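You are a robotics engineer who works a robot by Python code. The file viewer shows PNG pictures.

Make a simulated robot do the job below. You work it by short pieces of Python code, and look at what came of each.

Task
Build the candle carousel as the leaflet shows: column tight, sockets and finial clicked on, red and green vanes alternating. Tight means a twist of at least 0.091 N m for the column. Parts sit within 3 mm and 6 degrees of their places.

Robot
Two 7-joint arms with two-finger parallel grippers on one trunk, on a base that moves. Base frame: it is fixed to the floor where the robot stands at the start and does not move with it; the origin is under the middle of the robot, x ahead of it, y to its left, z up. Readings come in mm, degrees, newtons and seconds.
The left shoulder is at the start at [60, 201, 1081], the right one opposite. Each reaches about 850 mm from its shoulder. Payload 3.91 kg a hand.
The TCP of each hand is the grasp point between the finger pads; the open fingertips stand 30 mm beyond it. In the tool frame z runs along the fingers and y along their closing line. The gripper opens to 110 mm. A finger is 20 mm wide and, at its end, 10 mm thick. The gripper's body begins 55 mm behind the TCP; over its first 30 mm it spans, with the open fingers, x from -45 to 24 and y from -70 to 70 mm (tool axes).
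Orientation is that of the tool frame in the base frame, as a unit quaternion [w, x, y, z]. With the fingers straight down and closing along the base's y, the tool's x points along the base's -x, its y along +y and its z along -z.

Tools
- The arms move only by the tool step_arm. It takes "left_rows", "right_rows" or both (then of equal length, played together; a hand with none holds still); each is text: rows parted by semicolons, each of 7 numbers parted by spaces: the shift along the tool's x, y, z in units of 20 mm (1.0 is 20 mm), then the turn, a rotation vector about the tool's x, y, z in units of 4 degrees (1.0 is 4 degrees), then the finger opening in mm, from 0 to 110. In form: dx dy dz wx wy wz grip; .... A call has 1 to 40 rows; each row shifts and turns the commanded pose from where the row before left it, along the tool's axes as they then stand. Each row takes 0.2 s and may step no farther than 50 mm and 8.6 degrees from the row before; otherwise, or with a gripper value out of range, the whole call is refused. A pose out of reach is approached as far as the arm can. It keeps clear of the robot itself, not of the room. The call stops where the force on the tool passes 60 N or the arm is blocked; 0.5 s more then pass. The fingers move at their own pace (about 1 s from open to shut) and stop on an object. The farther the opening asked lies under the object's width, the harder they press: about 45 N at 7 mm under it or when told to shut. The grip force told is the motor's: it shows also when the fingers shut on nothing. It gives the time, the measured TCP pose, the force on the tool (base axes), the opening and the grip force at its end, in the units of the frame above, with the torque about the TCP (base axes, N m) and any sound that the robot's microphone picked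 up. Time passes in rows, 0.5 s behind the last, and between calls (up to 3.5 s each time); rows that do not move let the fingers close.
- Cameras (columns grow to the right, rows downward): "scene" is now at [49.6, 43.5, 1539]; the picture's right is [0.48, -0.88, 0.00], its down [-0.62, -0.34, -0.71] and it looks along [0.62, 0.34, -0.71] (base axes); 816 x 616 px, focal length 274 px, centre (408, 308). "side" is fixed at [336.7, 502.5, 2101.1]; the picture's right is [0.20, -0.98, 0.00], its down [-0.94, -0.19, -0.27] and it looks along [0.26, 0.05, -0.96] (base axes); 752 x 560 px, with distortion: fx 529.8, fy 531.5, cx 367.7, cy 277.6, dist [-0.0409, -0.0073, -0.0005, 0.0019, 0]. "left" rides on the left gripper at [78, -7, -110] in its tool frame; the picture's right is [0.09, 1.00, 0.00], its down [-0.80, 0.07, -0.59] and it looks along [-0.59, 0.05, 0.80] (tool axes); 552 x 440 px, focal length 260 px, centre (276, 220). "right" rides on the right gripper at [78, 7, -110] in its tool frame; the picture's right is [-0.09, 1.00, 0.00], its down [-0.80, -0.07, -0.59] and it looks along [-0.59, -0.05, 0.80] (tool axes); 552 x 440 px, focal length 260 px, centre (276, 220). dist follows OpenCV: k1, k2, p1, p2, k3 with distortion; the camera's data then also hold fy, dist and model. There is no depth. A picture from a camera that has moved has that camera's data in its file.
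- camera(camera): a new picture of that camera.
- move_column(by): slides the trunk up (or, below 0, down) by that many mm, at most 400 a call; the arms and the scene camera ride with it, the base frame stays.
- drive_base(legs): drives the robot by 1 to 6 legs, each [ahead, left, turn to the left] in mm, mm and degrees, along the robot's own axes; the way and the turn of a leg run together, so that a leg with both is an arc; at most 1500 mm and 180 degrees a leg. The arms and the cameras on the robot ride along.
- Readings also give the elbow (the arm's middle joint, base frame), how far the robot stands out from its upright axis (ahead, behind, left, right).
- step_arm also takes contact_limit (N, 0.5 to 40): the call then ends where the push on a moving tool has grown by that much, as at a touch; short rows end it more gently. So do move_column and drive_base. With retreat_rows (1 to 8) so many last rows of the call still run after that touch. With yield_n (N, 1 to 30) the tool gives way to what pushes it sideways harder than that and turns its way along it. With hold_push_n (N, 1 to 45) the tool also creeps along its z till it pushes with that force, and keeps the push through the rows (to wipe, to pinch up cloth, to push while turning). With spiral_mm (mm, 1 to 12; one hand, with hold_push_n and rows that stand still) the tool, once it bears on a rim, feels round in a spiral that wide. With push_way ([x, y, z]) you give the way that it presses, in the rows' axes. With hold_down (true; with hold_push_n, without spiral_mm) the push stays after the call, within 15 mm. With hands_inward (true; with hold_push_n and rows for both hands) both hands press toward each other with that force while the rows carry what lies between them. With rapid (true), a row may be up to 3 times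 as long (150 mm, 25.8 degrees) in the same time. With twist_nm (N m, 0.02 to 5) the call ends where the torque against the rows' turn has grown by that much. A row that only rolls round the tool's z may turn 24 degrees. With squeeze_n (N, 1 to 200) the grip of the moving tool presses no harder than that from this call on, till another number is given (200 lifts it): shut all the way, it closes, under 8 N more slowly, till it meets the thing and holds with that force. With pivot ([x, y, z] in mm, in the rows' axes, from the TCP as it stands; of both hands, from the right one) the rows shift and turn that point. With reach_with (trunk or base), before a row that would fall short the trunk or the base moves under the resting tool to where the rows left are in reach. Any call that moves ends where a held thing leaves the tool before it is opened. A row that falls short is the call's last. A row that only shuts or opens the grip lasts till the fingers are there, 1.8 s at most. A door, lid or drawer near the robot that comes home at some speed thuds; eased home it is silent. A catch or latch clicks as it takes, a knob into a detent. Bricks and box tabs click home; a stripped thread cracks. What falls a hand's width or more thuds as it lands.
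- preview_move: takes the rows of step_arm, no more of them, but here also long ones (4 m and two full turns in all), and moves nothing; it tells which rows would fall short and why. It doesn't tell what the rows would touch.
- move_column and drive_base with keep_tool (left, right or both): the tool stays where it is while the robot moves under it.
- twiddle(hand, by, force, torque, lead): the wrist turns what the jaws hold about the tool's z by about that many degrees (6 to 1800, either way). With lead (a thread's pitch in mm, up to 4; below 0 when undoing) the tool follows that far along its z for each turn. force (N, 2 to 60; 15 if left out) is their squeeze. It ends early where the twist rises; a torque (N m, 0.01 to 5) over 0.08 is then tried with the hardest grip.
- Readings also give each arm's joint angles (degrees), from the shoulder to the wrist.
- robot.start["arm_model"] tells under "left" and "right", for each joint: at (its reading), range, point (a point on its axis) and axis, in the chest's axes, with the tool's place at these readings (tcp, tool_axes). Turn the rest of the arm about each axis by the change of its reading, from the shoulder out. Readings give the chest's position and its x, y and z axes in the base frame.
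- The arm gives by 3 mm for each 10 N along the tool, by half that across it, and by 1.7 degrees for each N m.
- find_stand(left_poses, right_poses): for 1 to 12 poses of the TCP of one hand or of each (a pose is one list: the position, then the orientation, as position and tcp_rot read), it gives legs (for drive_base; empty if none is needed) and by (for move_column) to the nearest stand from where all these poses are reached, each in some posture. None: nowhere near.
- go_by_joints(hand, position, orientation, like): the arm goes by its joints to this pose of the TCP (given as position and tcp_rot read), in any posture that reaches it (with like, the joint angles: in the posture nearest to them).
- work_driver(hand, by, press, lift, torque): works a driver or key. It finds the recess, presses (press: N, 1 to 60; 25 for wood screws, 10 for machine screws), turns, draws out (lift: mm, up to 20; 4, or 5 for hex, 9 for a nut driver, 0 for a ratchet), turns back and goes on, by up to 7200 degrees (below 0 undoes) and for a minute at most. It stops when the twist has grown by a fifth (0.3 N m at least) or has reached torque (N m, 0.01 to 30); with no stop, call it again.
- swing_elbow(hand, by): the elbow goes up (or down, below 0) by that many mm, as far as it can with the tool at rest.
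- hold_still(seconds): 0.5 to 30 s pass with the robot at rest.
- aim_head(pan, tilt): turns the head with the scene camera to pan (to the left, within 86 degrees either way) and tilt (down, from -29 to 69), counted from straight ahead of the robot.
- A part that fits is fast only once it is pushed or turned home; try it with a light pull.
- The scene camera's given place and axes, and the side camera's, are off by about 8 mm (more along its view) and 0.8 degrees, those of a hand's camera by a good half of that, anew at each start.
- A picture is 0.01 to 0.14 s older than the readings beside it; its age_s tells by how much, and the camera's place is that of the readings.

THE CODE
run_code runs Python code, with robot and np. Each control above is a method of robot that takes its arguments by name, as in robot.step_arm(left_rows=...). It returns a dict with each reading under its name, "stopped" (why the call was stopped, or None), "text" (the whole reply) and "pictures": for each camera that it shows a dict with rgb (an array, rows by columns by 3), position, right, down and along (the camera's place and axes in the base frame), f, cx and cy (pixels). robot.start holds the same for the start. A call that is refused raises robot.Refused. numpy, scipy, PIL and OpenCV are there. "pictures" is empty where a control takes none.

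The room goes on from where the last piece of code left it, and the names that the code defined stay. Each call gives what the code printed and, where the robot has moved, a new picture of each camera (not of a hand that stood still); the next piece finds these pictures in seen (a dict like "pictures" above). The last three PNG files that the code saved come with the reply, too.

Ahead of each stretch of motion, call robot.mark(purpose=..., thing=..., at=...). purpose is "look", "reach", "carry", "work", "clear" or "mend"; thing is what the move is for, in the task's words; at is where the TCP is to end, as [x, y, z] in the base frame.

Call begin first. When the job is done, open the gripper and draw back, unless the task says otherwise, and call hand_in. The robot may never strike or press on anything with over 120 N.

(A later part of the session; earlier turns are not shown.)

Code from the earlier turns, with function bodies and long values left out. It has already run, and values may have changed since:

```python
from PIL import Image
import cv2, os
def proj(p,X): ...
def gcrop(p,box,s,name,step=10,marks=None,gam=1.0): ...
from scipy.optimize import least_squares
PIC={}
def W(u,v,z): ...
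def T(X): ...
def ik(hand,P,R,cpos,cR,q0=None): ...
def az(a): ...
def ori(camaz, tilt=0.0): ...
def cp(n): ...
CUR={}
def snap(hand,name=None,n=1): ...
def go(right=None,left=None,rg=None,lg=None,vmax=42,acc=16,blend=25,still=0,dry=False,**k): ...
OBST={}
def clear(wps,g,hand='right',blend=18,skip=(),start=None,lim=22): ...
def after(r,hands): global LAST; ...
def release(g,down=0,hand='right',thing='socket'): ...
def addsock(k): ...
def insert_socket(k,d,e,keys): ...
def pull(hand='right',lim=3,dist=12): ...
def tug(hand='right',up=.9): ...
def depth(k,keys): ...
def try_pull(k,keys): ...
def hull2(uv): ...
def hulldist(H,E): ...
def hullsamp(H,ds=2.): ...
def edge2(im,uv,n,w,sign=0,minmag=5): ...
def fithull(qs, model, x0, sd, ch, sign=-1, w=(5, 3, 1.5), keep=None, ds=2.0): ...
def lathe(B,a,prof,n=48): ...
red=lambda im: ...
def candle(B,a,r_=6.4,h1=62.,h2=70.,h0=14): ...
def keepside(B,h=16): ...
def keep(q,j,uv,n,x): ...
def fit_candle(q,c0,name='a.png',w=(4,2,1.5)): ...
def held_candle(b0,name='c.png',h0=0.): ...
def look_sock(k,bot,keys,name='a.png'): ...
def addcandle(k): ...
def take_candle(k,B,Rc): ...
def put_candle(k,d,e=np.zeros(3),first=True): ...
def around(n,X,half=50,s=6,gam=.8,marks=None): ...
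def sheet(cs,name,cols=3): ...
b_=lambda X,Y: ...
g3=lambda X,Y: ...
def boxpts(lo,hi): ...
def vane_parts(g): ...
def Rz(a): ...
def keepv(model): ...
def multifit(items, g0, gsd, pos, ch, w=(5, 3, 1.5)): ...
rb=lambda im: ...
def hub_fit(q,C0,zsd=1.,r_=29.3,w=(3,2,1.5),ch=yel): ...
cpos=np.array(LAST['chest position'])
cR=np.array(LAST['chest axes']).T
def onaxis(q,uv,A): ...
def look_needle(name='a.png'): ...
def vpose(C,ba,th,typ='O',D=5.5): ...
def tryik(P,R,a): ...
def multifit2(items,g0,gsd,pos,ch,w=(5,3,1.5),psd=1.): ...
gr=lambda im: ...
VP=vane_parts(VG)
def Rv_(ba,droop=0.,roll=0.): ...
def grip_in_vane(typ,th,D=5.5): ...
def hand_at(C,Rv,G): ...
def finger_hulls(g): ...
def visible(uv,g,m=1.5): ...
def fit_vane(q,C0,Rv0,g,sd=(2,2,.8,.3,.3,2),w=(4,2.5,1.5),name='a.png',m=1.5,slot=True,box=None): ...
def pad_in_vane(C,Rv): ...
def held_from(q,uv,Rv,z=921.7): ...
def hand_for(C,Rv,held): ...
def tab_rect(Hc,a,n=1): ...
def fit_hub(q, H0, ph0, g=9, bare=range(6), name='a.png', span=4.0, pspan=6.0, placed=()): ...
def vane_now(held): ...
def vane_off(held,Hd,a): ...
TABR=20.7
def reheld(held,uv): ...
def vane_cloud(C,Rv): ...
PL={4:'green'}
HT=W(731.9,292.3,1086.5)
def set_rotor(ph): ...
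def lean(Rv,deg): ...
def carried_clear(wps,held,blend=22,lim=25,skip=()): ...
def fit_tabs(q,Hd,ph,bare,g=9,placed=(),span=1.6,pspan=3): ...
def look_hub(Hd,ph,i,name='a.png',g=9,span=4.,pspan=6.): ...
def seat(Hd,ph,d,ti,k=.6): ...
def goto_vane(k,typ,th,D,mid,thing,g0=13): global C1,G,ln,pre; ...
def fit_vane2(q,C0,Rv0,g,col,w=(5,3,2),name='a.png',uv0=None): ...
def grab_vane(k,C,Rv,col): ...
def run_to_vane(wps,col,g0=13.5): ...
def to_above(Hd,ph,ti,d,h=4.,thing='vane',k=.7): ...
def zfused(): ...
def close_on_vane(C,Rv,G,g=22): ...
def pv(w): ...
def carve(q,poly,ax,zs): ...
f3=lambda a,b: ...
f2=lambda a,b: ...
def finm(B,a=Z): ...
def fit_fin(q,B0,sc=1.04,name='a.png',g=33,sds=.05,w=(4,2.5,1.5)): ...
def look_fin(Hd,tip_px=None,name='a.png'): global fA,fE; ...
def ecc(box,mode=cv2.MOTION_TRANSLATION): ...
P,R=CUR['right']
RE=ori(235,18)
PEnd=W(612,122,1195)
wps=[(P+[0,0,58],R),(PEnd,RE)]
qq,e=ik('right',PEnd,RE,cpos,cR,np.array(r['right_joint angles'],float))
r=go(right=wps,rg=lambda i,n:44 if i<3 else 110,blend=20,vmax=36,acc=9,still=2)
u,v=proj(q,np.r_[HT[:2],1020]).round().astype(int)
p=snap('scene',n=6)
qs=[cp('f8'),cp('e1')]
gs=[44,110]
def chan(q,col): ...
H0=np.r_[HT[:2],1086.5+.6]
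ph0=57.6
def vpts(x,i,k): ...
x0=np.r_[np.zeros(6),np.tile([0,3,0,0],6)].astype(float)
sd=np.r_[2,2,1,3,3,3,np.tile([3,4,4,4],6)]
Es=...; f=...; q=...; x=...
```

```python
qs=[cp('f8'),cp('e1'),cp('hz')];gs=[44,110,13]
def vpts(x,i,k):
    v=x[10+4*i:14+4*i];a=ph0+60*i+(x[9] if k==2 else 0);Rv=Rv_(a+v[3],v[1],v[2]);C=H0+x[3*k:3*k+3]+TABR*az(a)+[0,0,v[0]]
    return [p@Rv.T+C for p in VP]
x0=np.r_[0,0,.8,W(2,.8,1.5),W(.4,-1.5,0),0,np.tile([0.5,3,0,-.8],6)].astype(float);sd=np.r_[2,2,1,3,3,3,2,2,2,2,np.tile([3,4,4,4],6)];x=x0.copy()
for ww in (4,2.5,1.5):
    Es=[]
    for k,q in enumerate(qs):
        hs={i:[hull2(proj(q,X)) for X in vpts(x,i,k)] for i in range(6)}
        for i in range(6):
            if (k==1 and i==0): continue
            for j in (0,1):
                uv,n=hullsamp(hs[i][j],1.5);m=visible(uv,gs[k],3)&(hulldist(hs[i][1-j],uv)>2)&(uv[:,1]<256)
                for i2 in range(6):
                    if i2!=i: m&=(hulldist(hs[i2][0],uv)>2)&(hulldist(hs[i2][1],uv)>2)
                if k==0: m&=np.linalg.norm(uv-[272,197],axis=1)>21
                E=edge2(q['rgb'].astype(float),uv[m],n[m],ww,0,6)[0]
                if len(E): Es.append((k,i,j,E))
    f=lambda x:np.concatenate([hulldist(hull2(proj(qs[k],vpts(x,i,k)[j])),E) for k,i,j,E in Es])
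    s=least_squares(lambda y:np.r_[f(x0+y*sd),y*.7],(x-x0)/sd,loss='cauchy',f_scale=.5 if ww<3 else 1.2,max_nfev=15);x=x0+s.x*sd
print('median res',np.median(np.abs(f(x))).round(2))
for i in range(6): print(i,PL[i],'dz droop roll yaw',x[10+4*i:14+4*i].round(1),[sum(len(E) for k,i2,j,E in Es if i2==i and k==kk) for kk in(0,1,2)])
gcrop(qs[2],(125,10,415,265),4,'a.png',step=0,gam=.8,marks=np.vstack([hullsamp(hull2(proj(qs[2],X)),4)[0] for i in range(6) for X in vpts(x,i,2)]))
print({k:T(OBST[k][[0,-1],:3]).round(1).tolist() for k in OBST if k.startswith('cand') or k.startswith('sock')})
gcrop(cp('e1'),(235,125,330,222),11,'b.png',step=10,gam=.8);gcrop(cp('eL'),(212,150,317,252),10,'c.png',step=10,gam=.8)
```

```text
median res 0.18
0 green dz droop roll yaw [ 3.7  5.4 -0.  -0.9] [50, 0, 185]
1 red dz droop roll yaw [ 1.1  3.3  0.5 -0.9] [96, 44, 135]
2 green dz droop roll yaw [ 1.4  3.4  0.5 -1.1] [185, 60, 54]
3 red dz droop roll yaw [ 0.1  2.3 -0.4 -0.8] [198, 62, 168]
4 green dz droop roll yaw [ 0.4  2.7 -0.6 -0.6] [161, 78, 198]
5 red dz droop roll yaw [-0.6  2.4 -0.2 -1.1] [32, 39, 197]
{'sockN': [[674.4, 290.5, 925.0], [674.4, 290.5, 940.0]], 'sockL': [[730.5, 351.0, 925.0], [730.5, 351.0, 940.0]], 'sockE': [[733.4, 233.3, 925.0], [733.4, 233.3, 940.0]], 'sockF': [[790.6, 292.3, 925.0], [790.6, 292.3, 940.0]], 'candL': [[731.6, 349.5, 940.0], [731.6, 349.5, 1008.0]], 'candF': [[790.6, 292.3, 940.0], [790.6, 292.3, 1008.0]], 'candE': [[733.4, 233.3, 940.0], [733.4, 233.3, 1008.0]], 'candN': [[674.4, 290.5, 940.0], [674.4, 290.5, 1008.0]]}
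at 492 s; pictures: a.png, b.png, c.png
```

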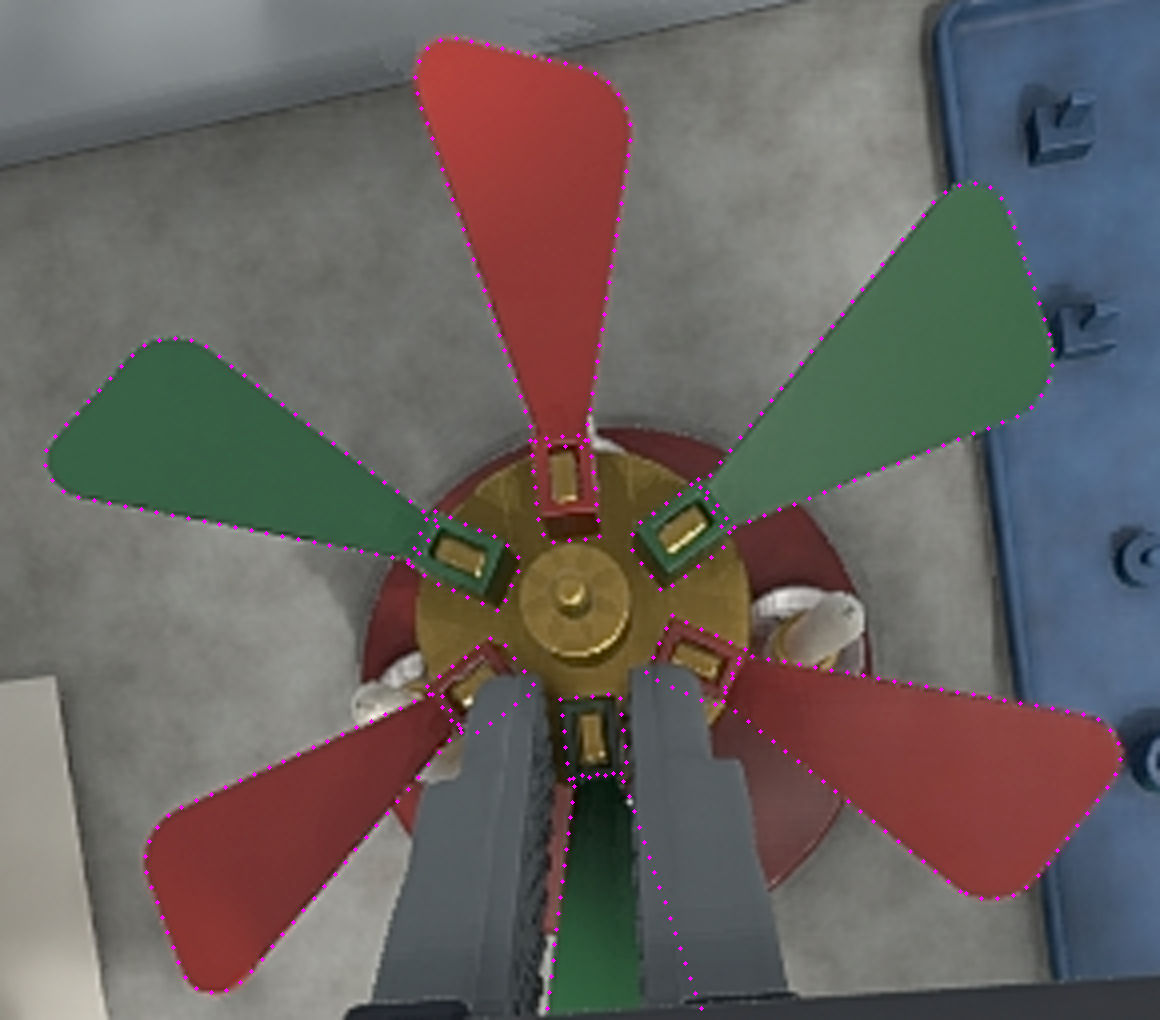

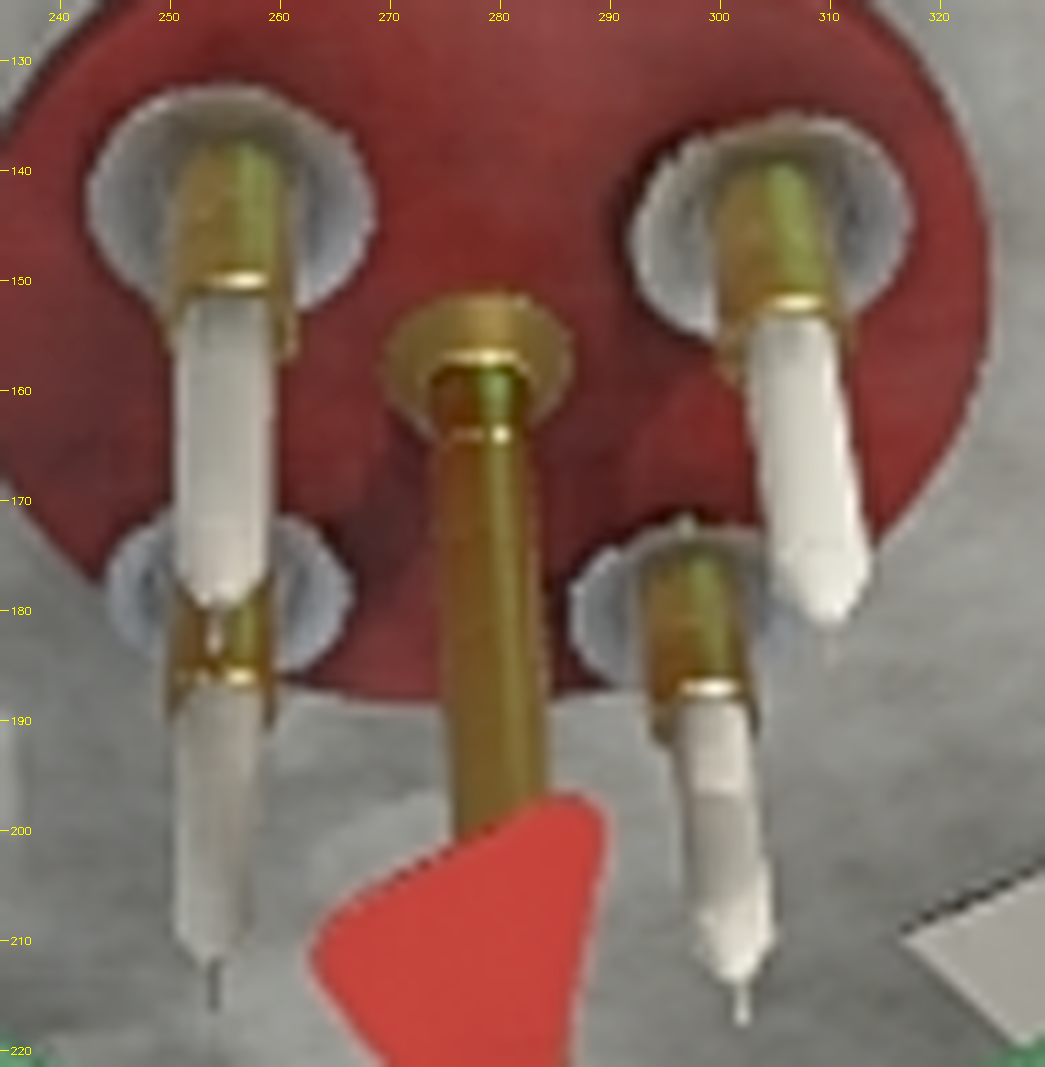

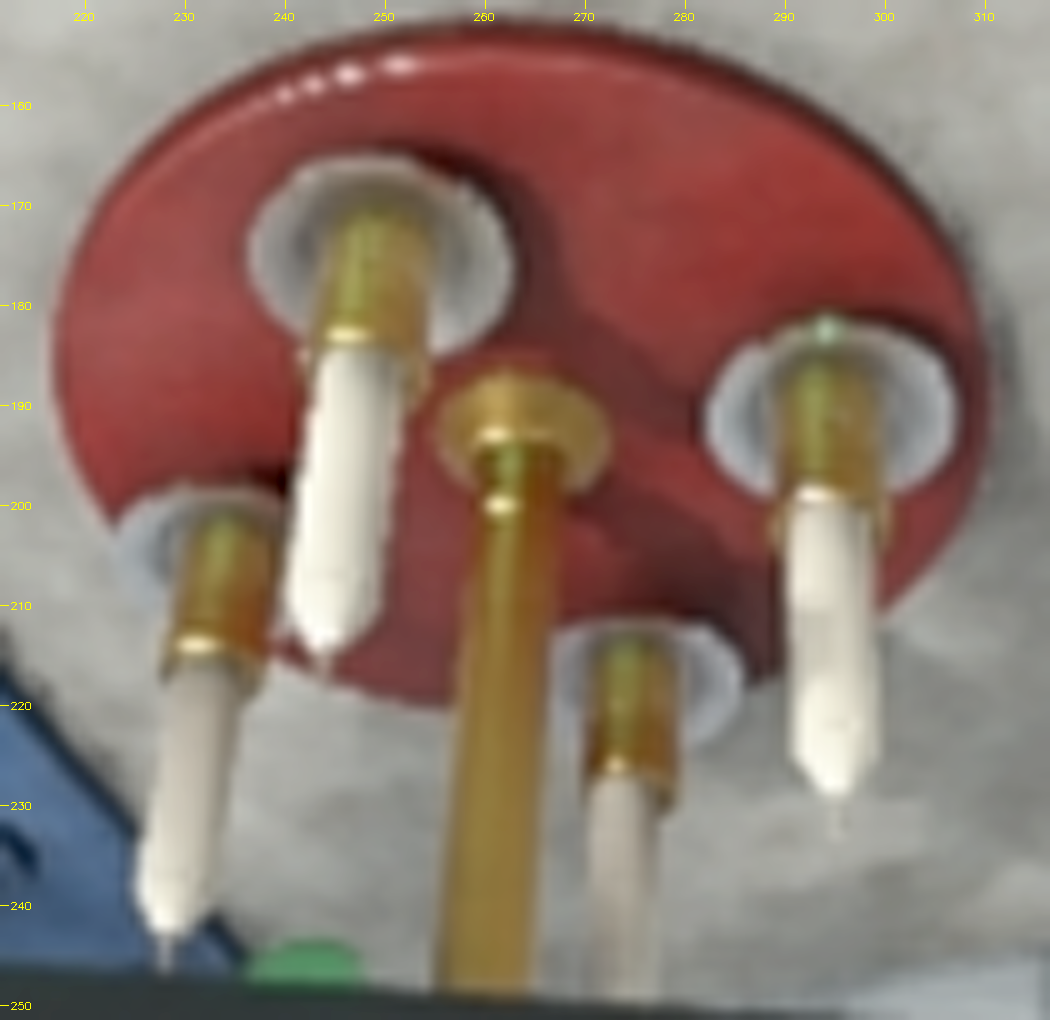

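```python
ps=snap('scene',n=24);PIC['scE']=('scene',ps)
try: qsn=cp('scE')
except Exception as e: print('no corr',e);qsn=ps
print(T(np.array(qsn['position'])))
def vp2(sh,v,i):
    a=ph0+60*i;Rv=Rv_(a+v[3],v[1],v[2]);C=H0+sh+TABR*az(a)+[0,0,v[0]];return [p@Rv.T+C for p in VP]
xs=x[10:].reshape(6,4).copy()
print(proj(qsn,H0))
from scipy.optimize import minimize
# render-and-compare on colour for the shift of this camera
box=(318,282,400,352);SS=6
im=qsn['rgb'].astype(float)[box[1]:box[3],box[0]:box[2]]
def cover(X):
    m=np.zeros(((box[3]-box[1])*SS,(box[2]-box[0])*SS),np.uint8);h=(hull2(proj(qsn,X))-[box[0],box[1]]+.5)*SS-.5
    cv2.fillConvexPoly(m,(h*16).round().astype(np.int32),255,cv2.LINE_AA,4);return m
gr=(im[...,1]-im[...,0])/(im.sum(2)+30)
best=[]
rt,dn=np.array(qsn['right']),np.array(qsn['down'])
def sc_(p):
    s=0
    for i in (1,2,3,4,5):
        m=cv2.resize(cover(vp2(rt*p[0]+dn*p[1],xs[i],i)[1]),None,fx=1/SS,fy=1/SS,interpolation=cv2.INTER_AREA)/255.
        if i in(2,): continue
        s+=(m*gr).sum()*(1 if PL[i]=='green' else -.5)
    return -s
g=[(sc_((a_,b_)),a_,b_) for a_ in np.arange(-24,25,3.) for b_ in np.arange(-24,25,3.)];p0=min(g)[1:]
s=minimize(sc_,p0,method='Nelder-Mead',options=dict(xatol=.05,fatol=1e-4,initial_simplex=np.array(p0)+np.array([[0,0],[1.5,0],[0,1.5]])));shs=rt*s.x[0]+dn*s.x[1];print(s.x)
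A_=gcrop(qsn,box,14,None,step=0,gam=.8,marks=np.vstack([hullsamp(hull2(proj(qsn,X)),1.2)[0] for i in range(6) for X in vp2(shs,xs[i],i)]));Image.fromarray(A_).save('a.png')
gcrop(qsn,box,14,'b.png',step=0,gam=.8)
q=cp('hz');gcrop(q,(222,112,318,168),14,'c.png',step=10,gam=.7)
```

```text
[ 267.76  216.62 1601.9 ]
[357.45 313.08]
[-0.72 -0.77]
at 492 s; pictures: a.png, b.png, c.png
```

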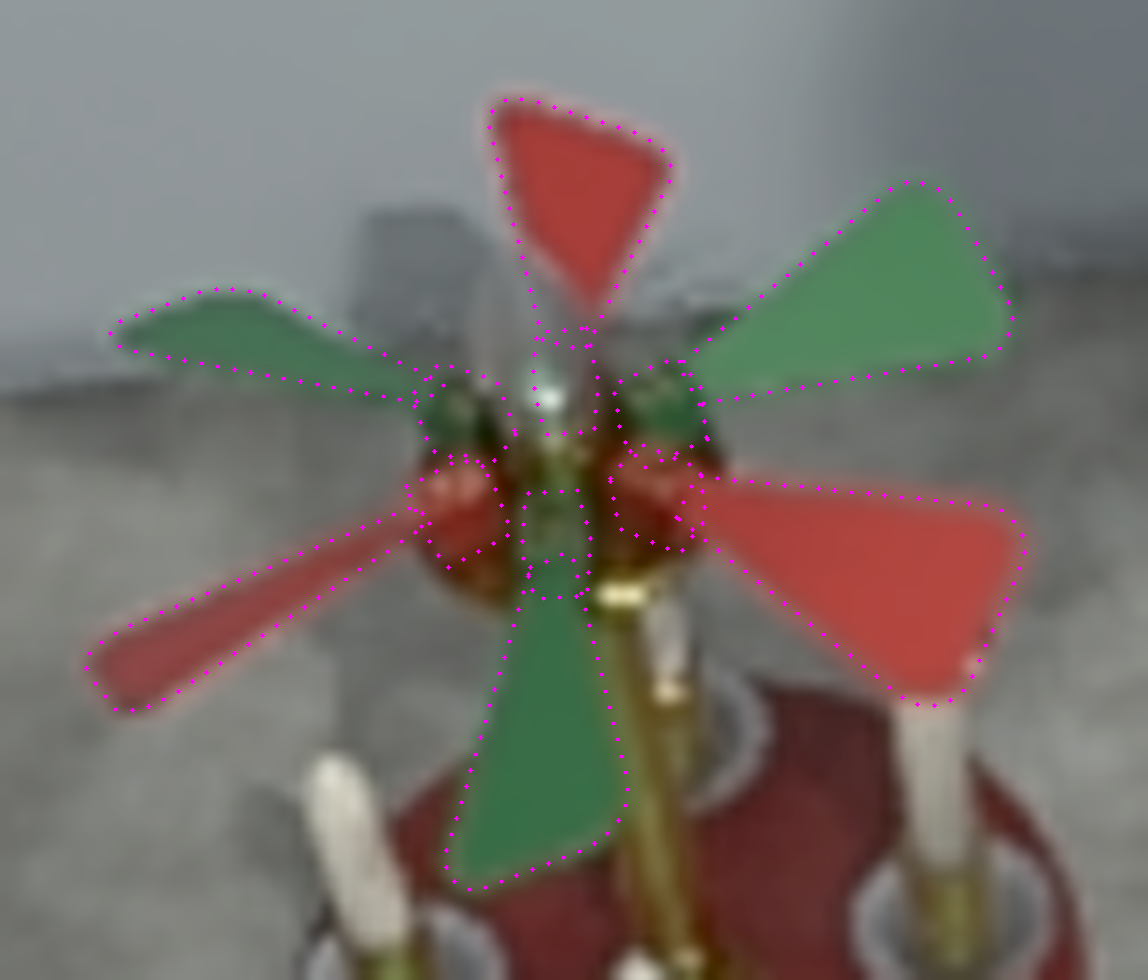

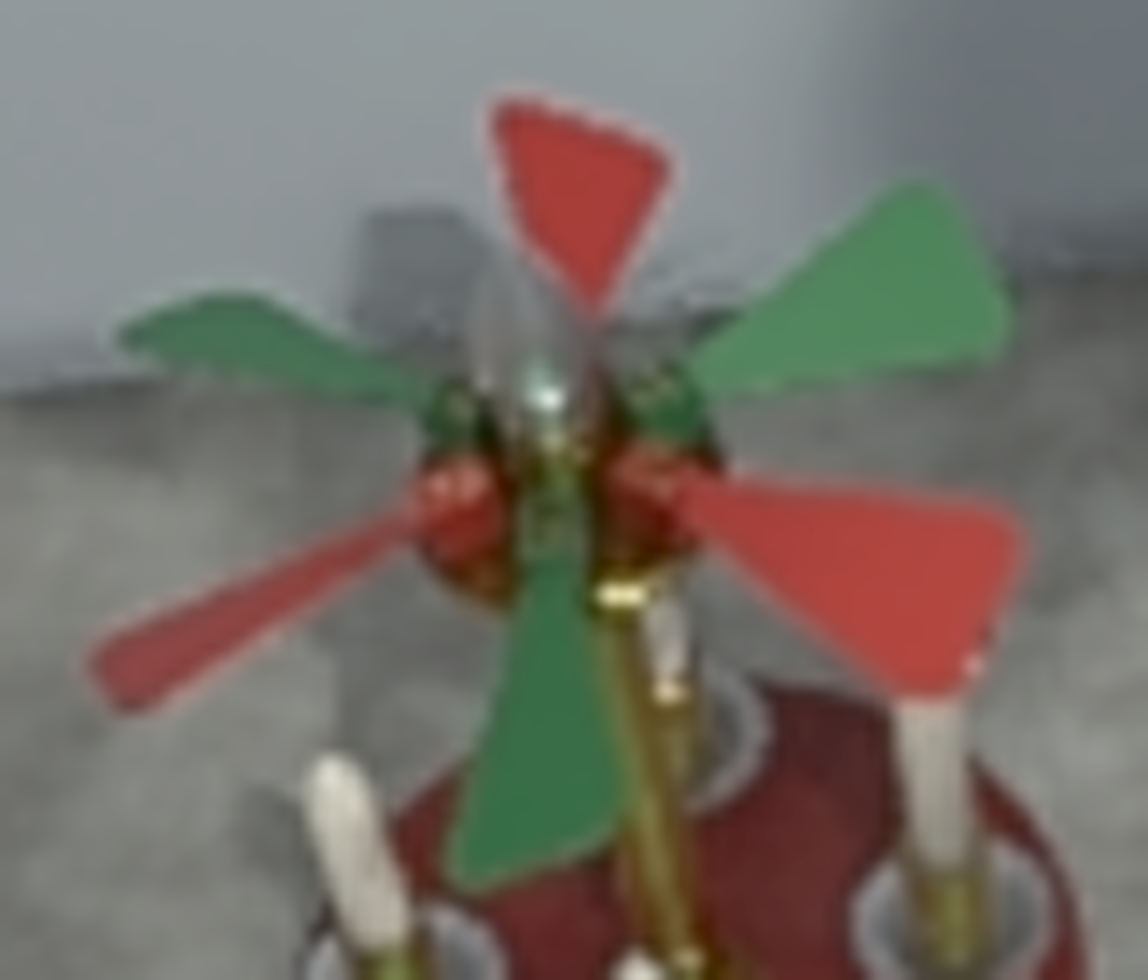

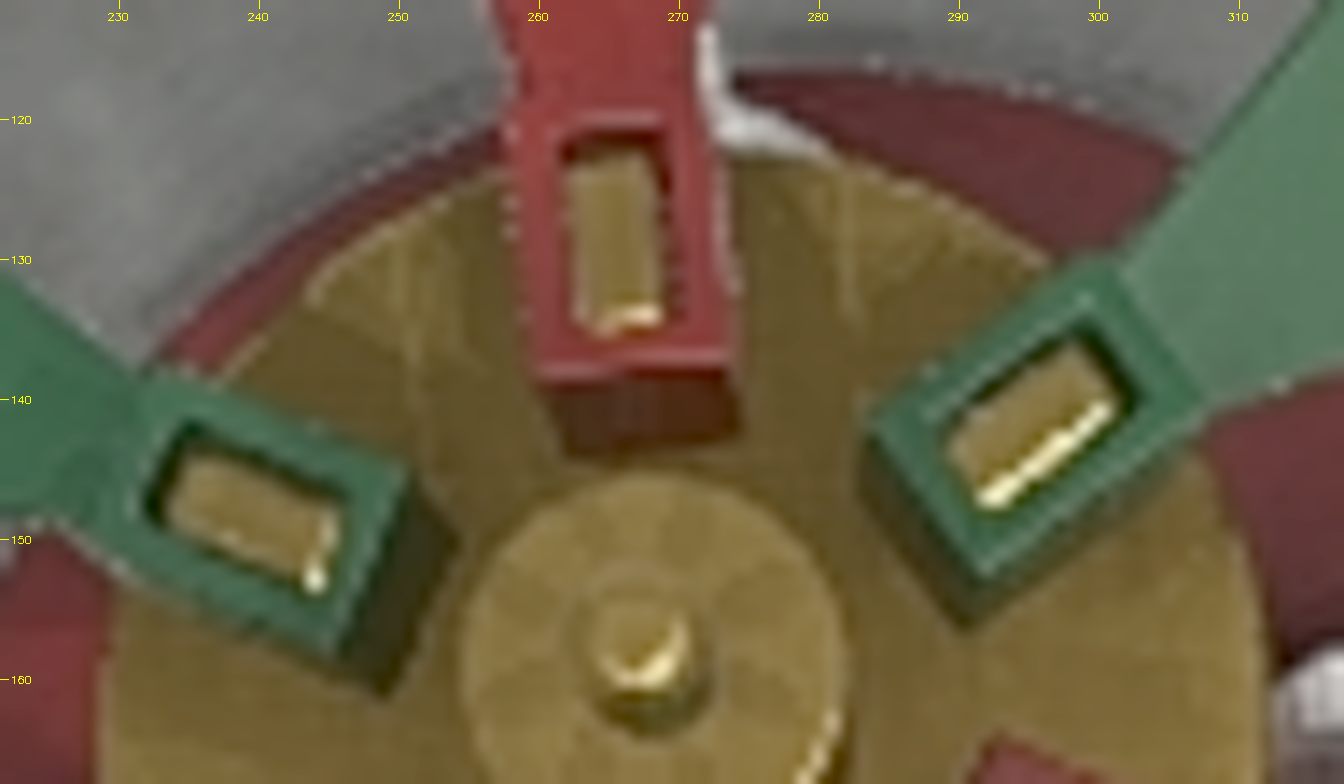

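```python
qs4=qs+[qsn];gs4=gs+[None]
def vp4(x,i,k):
    v=x[12+4*i:16+4*i];a=ph0+60*i+(x[9] if k==2 else 0);Rv=Rv_(a+v[3],v[1],v[2])
    sh=x[3*k:3*k+3] if k<3 else rt*x[10]+dn*x[11];C=H0+sh+TABR*az(a)+[0,0,v[0]]
    return [p@Rv.T+C for p in VP]
y0=np.r_[x[:10],s.x,np.tile([0.5,3,0,-.8],6)].astype(float);sd4=np.r_[2,2,1,3,3,3,2,2,2,2,5,5,np.tile([3,4,4,4],6)];y=y0.copy()
def chrom(q,col):
    im=q['rgb'].astype(float);return (im[...,0]-im[...,1])*(1 if col=='red' else -1)
for ww in (2.5,1.5,1.5):
    Es=[]
    for k,q in enumerate(qs4):
        hs={i:[hull2(proj(q,X)) for X in vp4(y,i,k)] for i in range(6)}
        for i in range(6):
            if (k==1 and i==0) or (k==3 and i==5): continue
            uv,n=hullsamp(hs[i][1],1.5 if k<3 else .6);m=hulldist(hs[i][0],uv)>(5 if k<3 else 1.5)
            if k<3: m&=visible(uv,gs4[k],3)&(uv[:,1]<256)
            for i2 in range(6):
                if i2!=i: m&=(hulldist(hs[i2][0],uv)>2)&(hulldist(hs[i2][1],uv)>2)
            if k==0: m&=np.linalg.norm(uv-[272,197],axis=1)>21
            E=edge2(chrom(q,PL[i]),uv[m],n[m],ww,-1,3)[0]
            if len(E): Es.append((k,i,E))
    f=lambda x:np.concatenate([hulldist(hull2(proj(qs4[k],vp4(x,i,k)[1])),E)-x_b[k] for k,i,E in Es])
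    x_b=np.zeros(4)
    def g_(z):
        xx=y0+z[:-4]*sd4;return np.r_[np.concatenate([hulldist(hull2(proj(qs4[k],vp4(xx,i,k)[1])),E)-z[-4+k] for k,i,E in Es]),z[:-4]*.4,z[-4:]*.5]
    s4=least_squares(g_,np.r_[(y-y0)/sd4,np.zeros(4)],loss='cauchy',f_scale=.4,max_nfev=20);y=y0+s4.x[:-4]*sd4
print('edge bias',s4.x[-4:].round(2),'median',np.median(np.abs(s4.fun)).round(2))
for i in range(6): print(i,PL[i],'dz droop roll yaw',y[12+4*i:16+4*i].round(1),[sum(len(E) for k,i2,E in Es if i2==i and k==kk) for kk in range(4)])
gcrop(qsn,box,14,'a.png',step=0,gam=.8,marks=np.vstack([hullsamp(hull2(proj(qsn,X)),1.2)[0] for i in range(6) for X in vp4(y,i,3)]));
```

```text
edge bias [-0.31  0.03 -0.34 -0.04] median 0.13
0 green dz droop roll yaw [ 0.5  5.  -0.5 -1. ] [42, 0, 141, 74]
1 red dz droop roll yaw [-1.7  3.  -0.8 -0.6] [77, 45, 115, 89]
2 green dz droop roll yaw [-0.1  4.3  0.1 -1.1] [157, 54, 31, 81]
3 red dz droop roll yaw [-1.1  2.9 -1.4 -0.7] [169, 48, 148, 95]
4 green dz droop roll yaw [-1.4  3.  -1.7 -0.7] [133, 65, 159, 91]
5 red dz droop roll yaw [-0.6  4.1 -1.7 -1. ] [19, 27, 154, 0]
at 492 s; pictures: a.png
```

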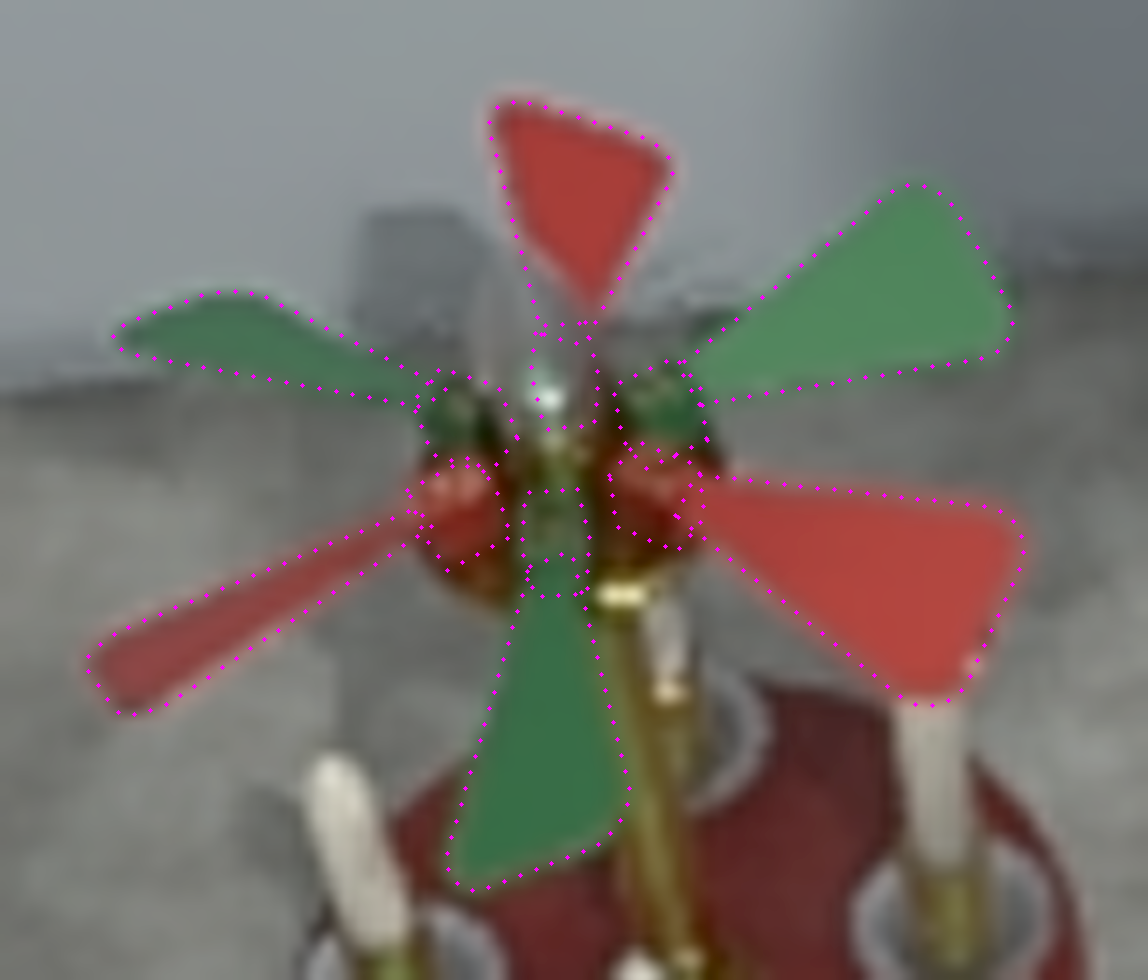

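```python
p=snap('side',n=6)
A_=gcrop(PIC['sd0'][1],(10,100,640,490),2,None,step=0);B_=gcrop(p,(10,100,640,490),2,None,step=0)
Image.fromarray(np.vstack([A_,B_])).save('a.png')
print(LAST['right_grip_width'],LAST['left_grip_width'])
```

```text
109.9 109.8
at 492 s; pictures: a.png
```

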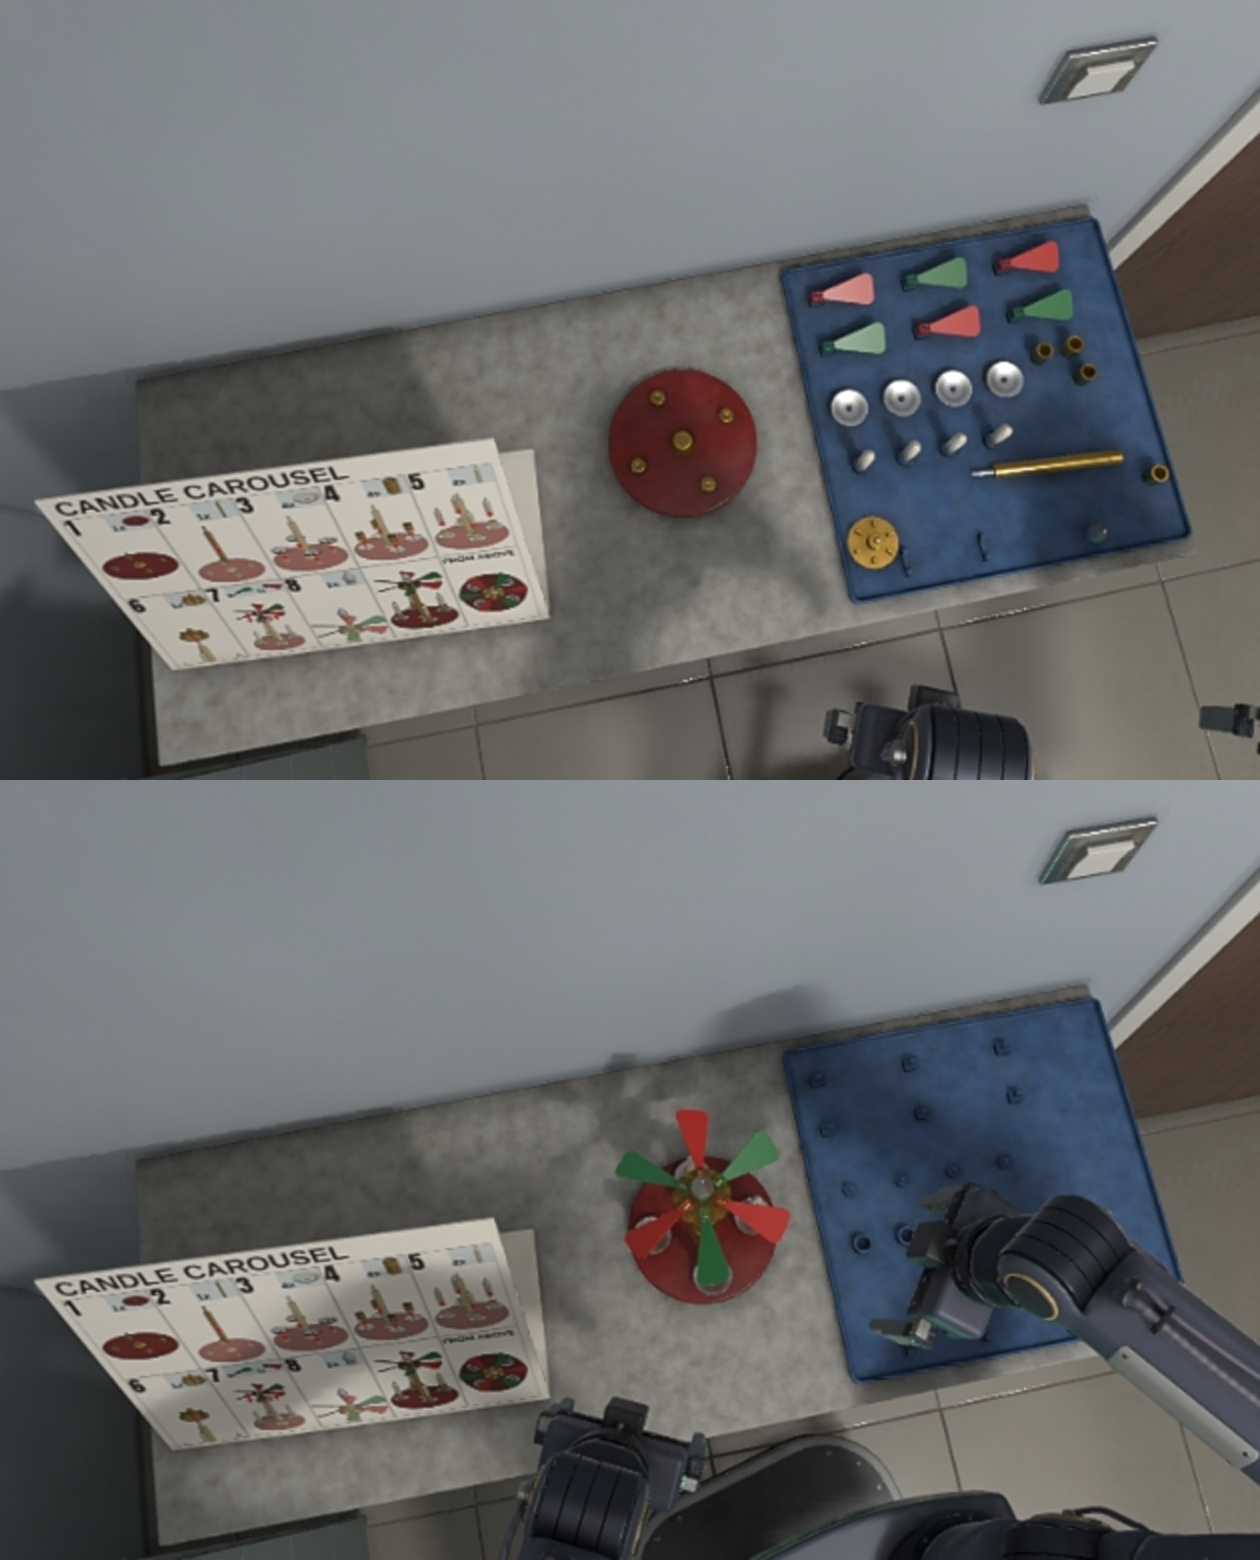

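Request:
hand_in()

```text
Handed in.
```

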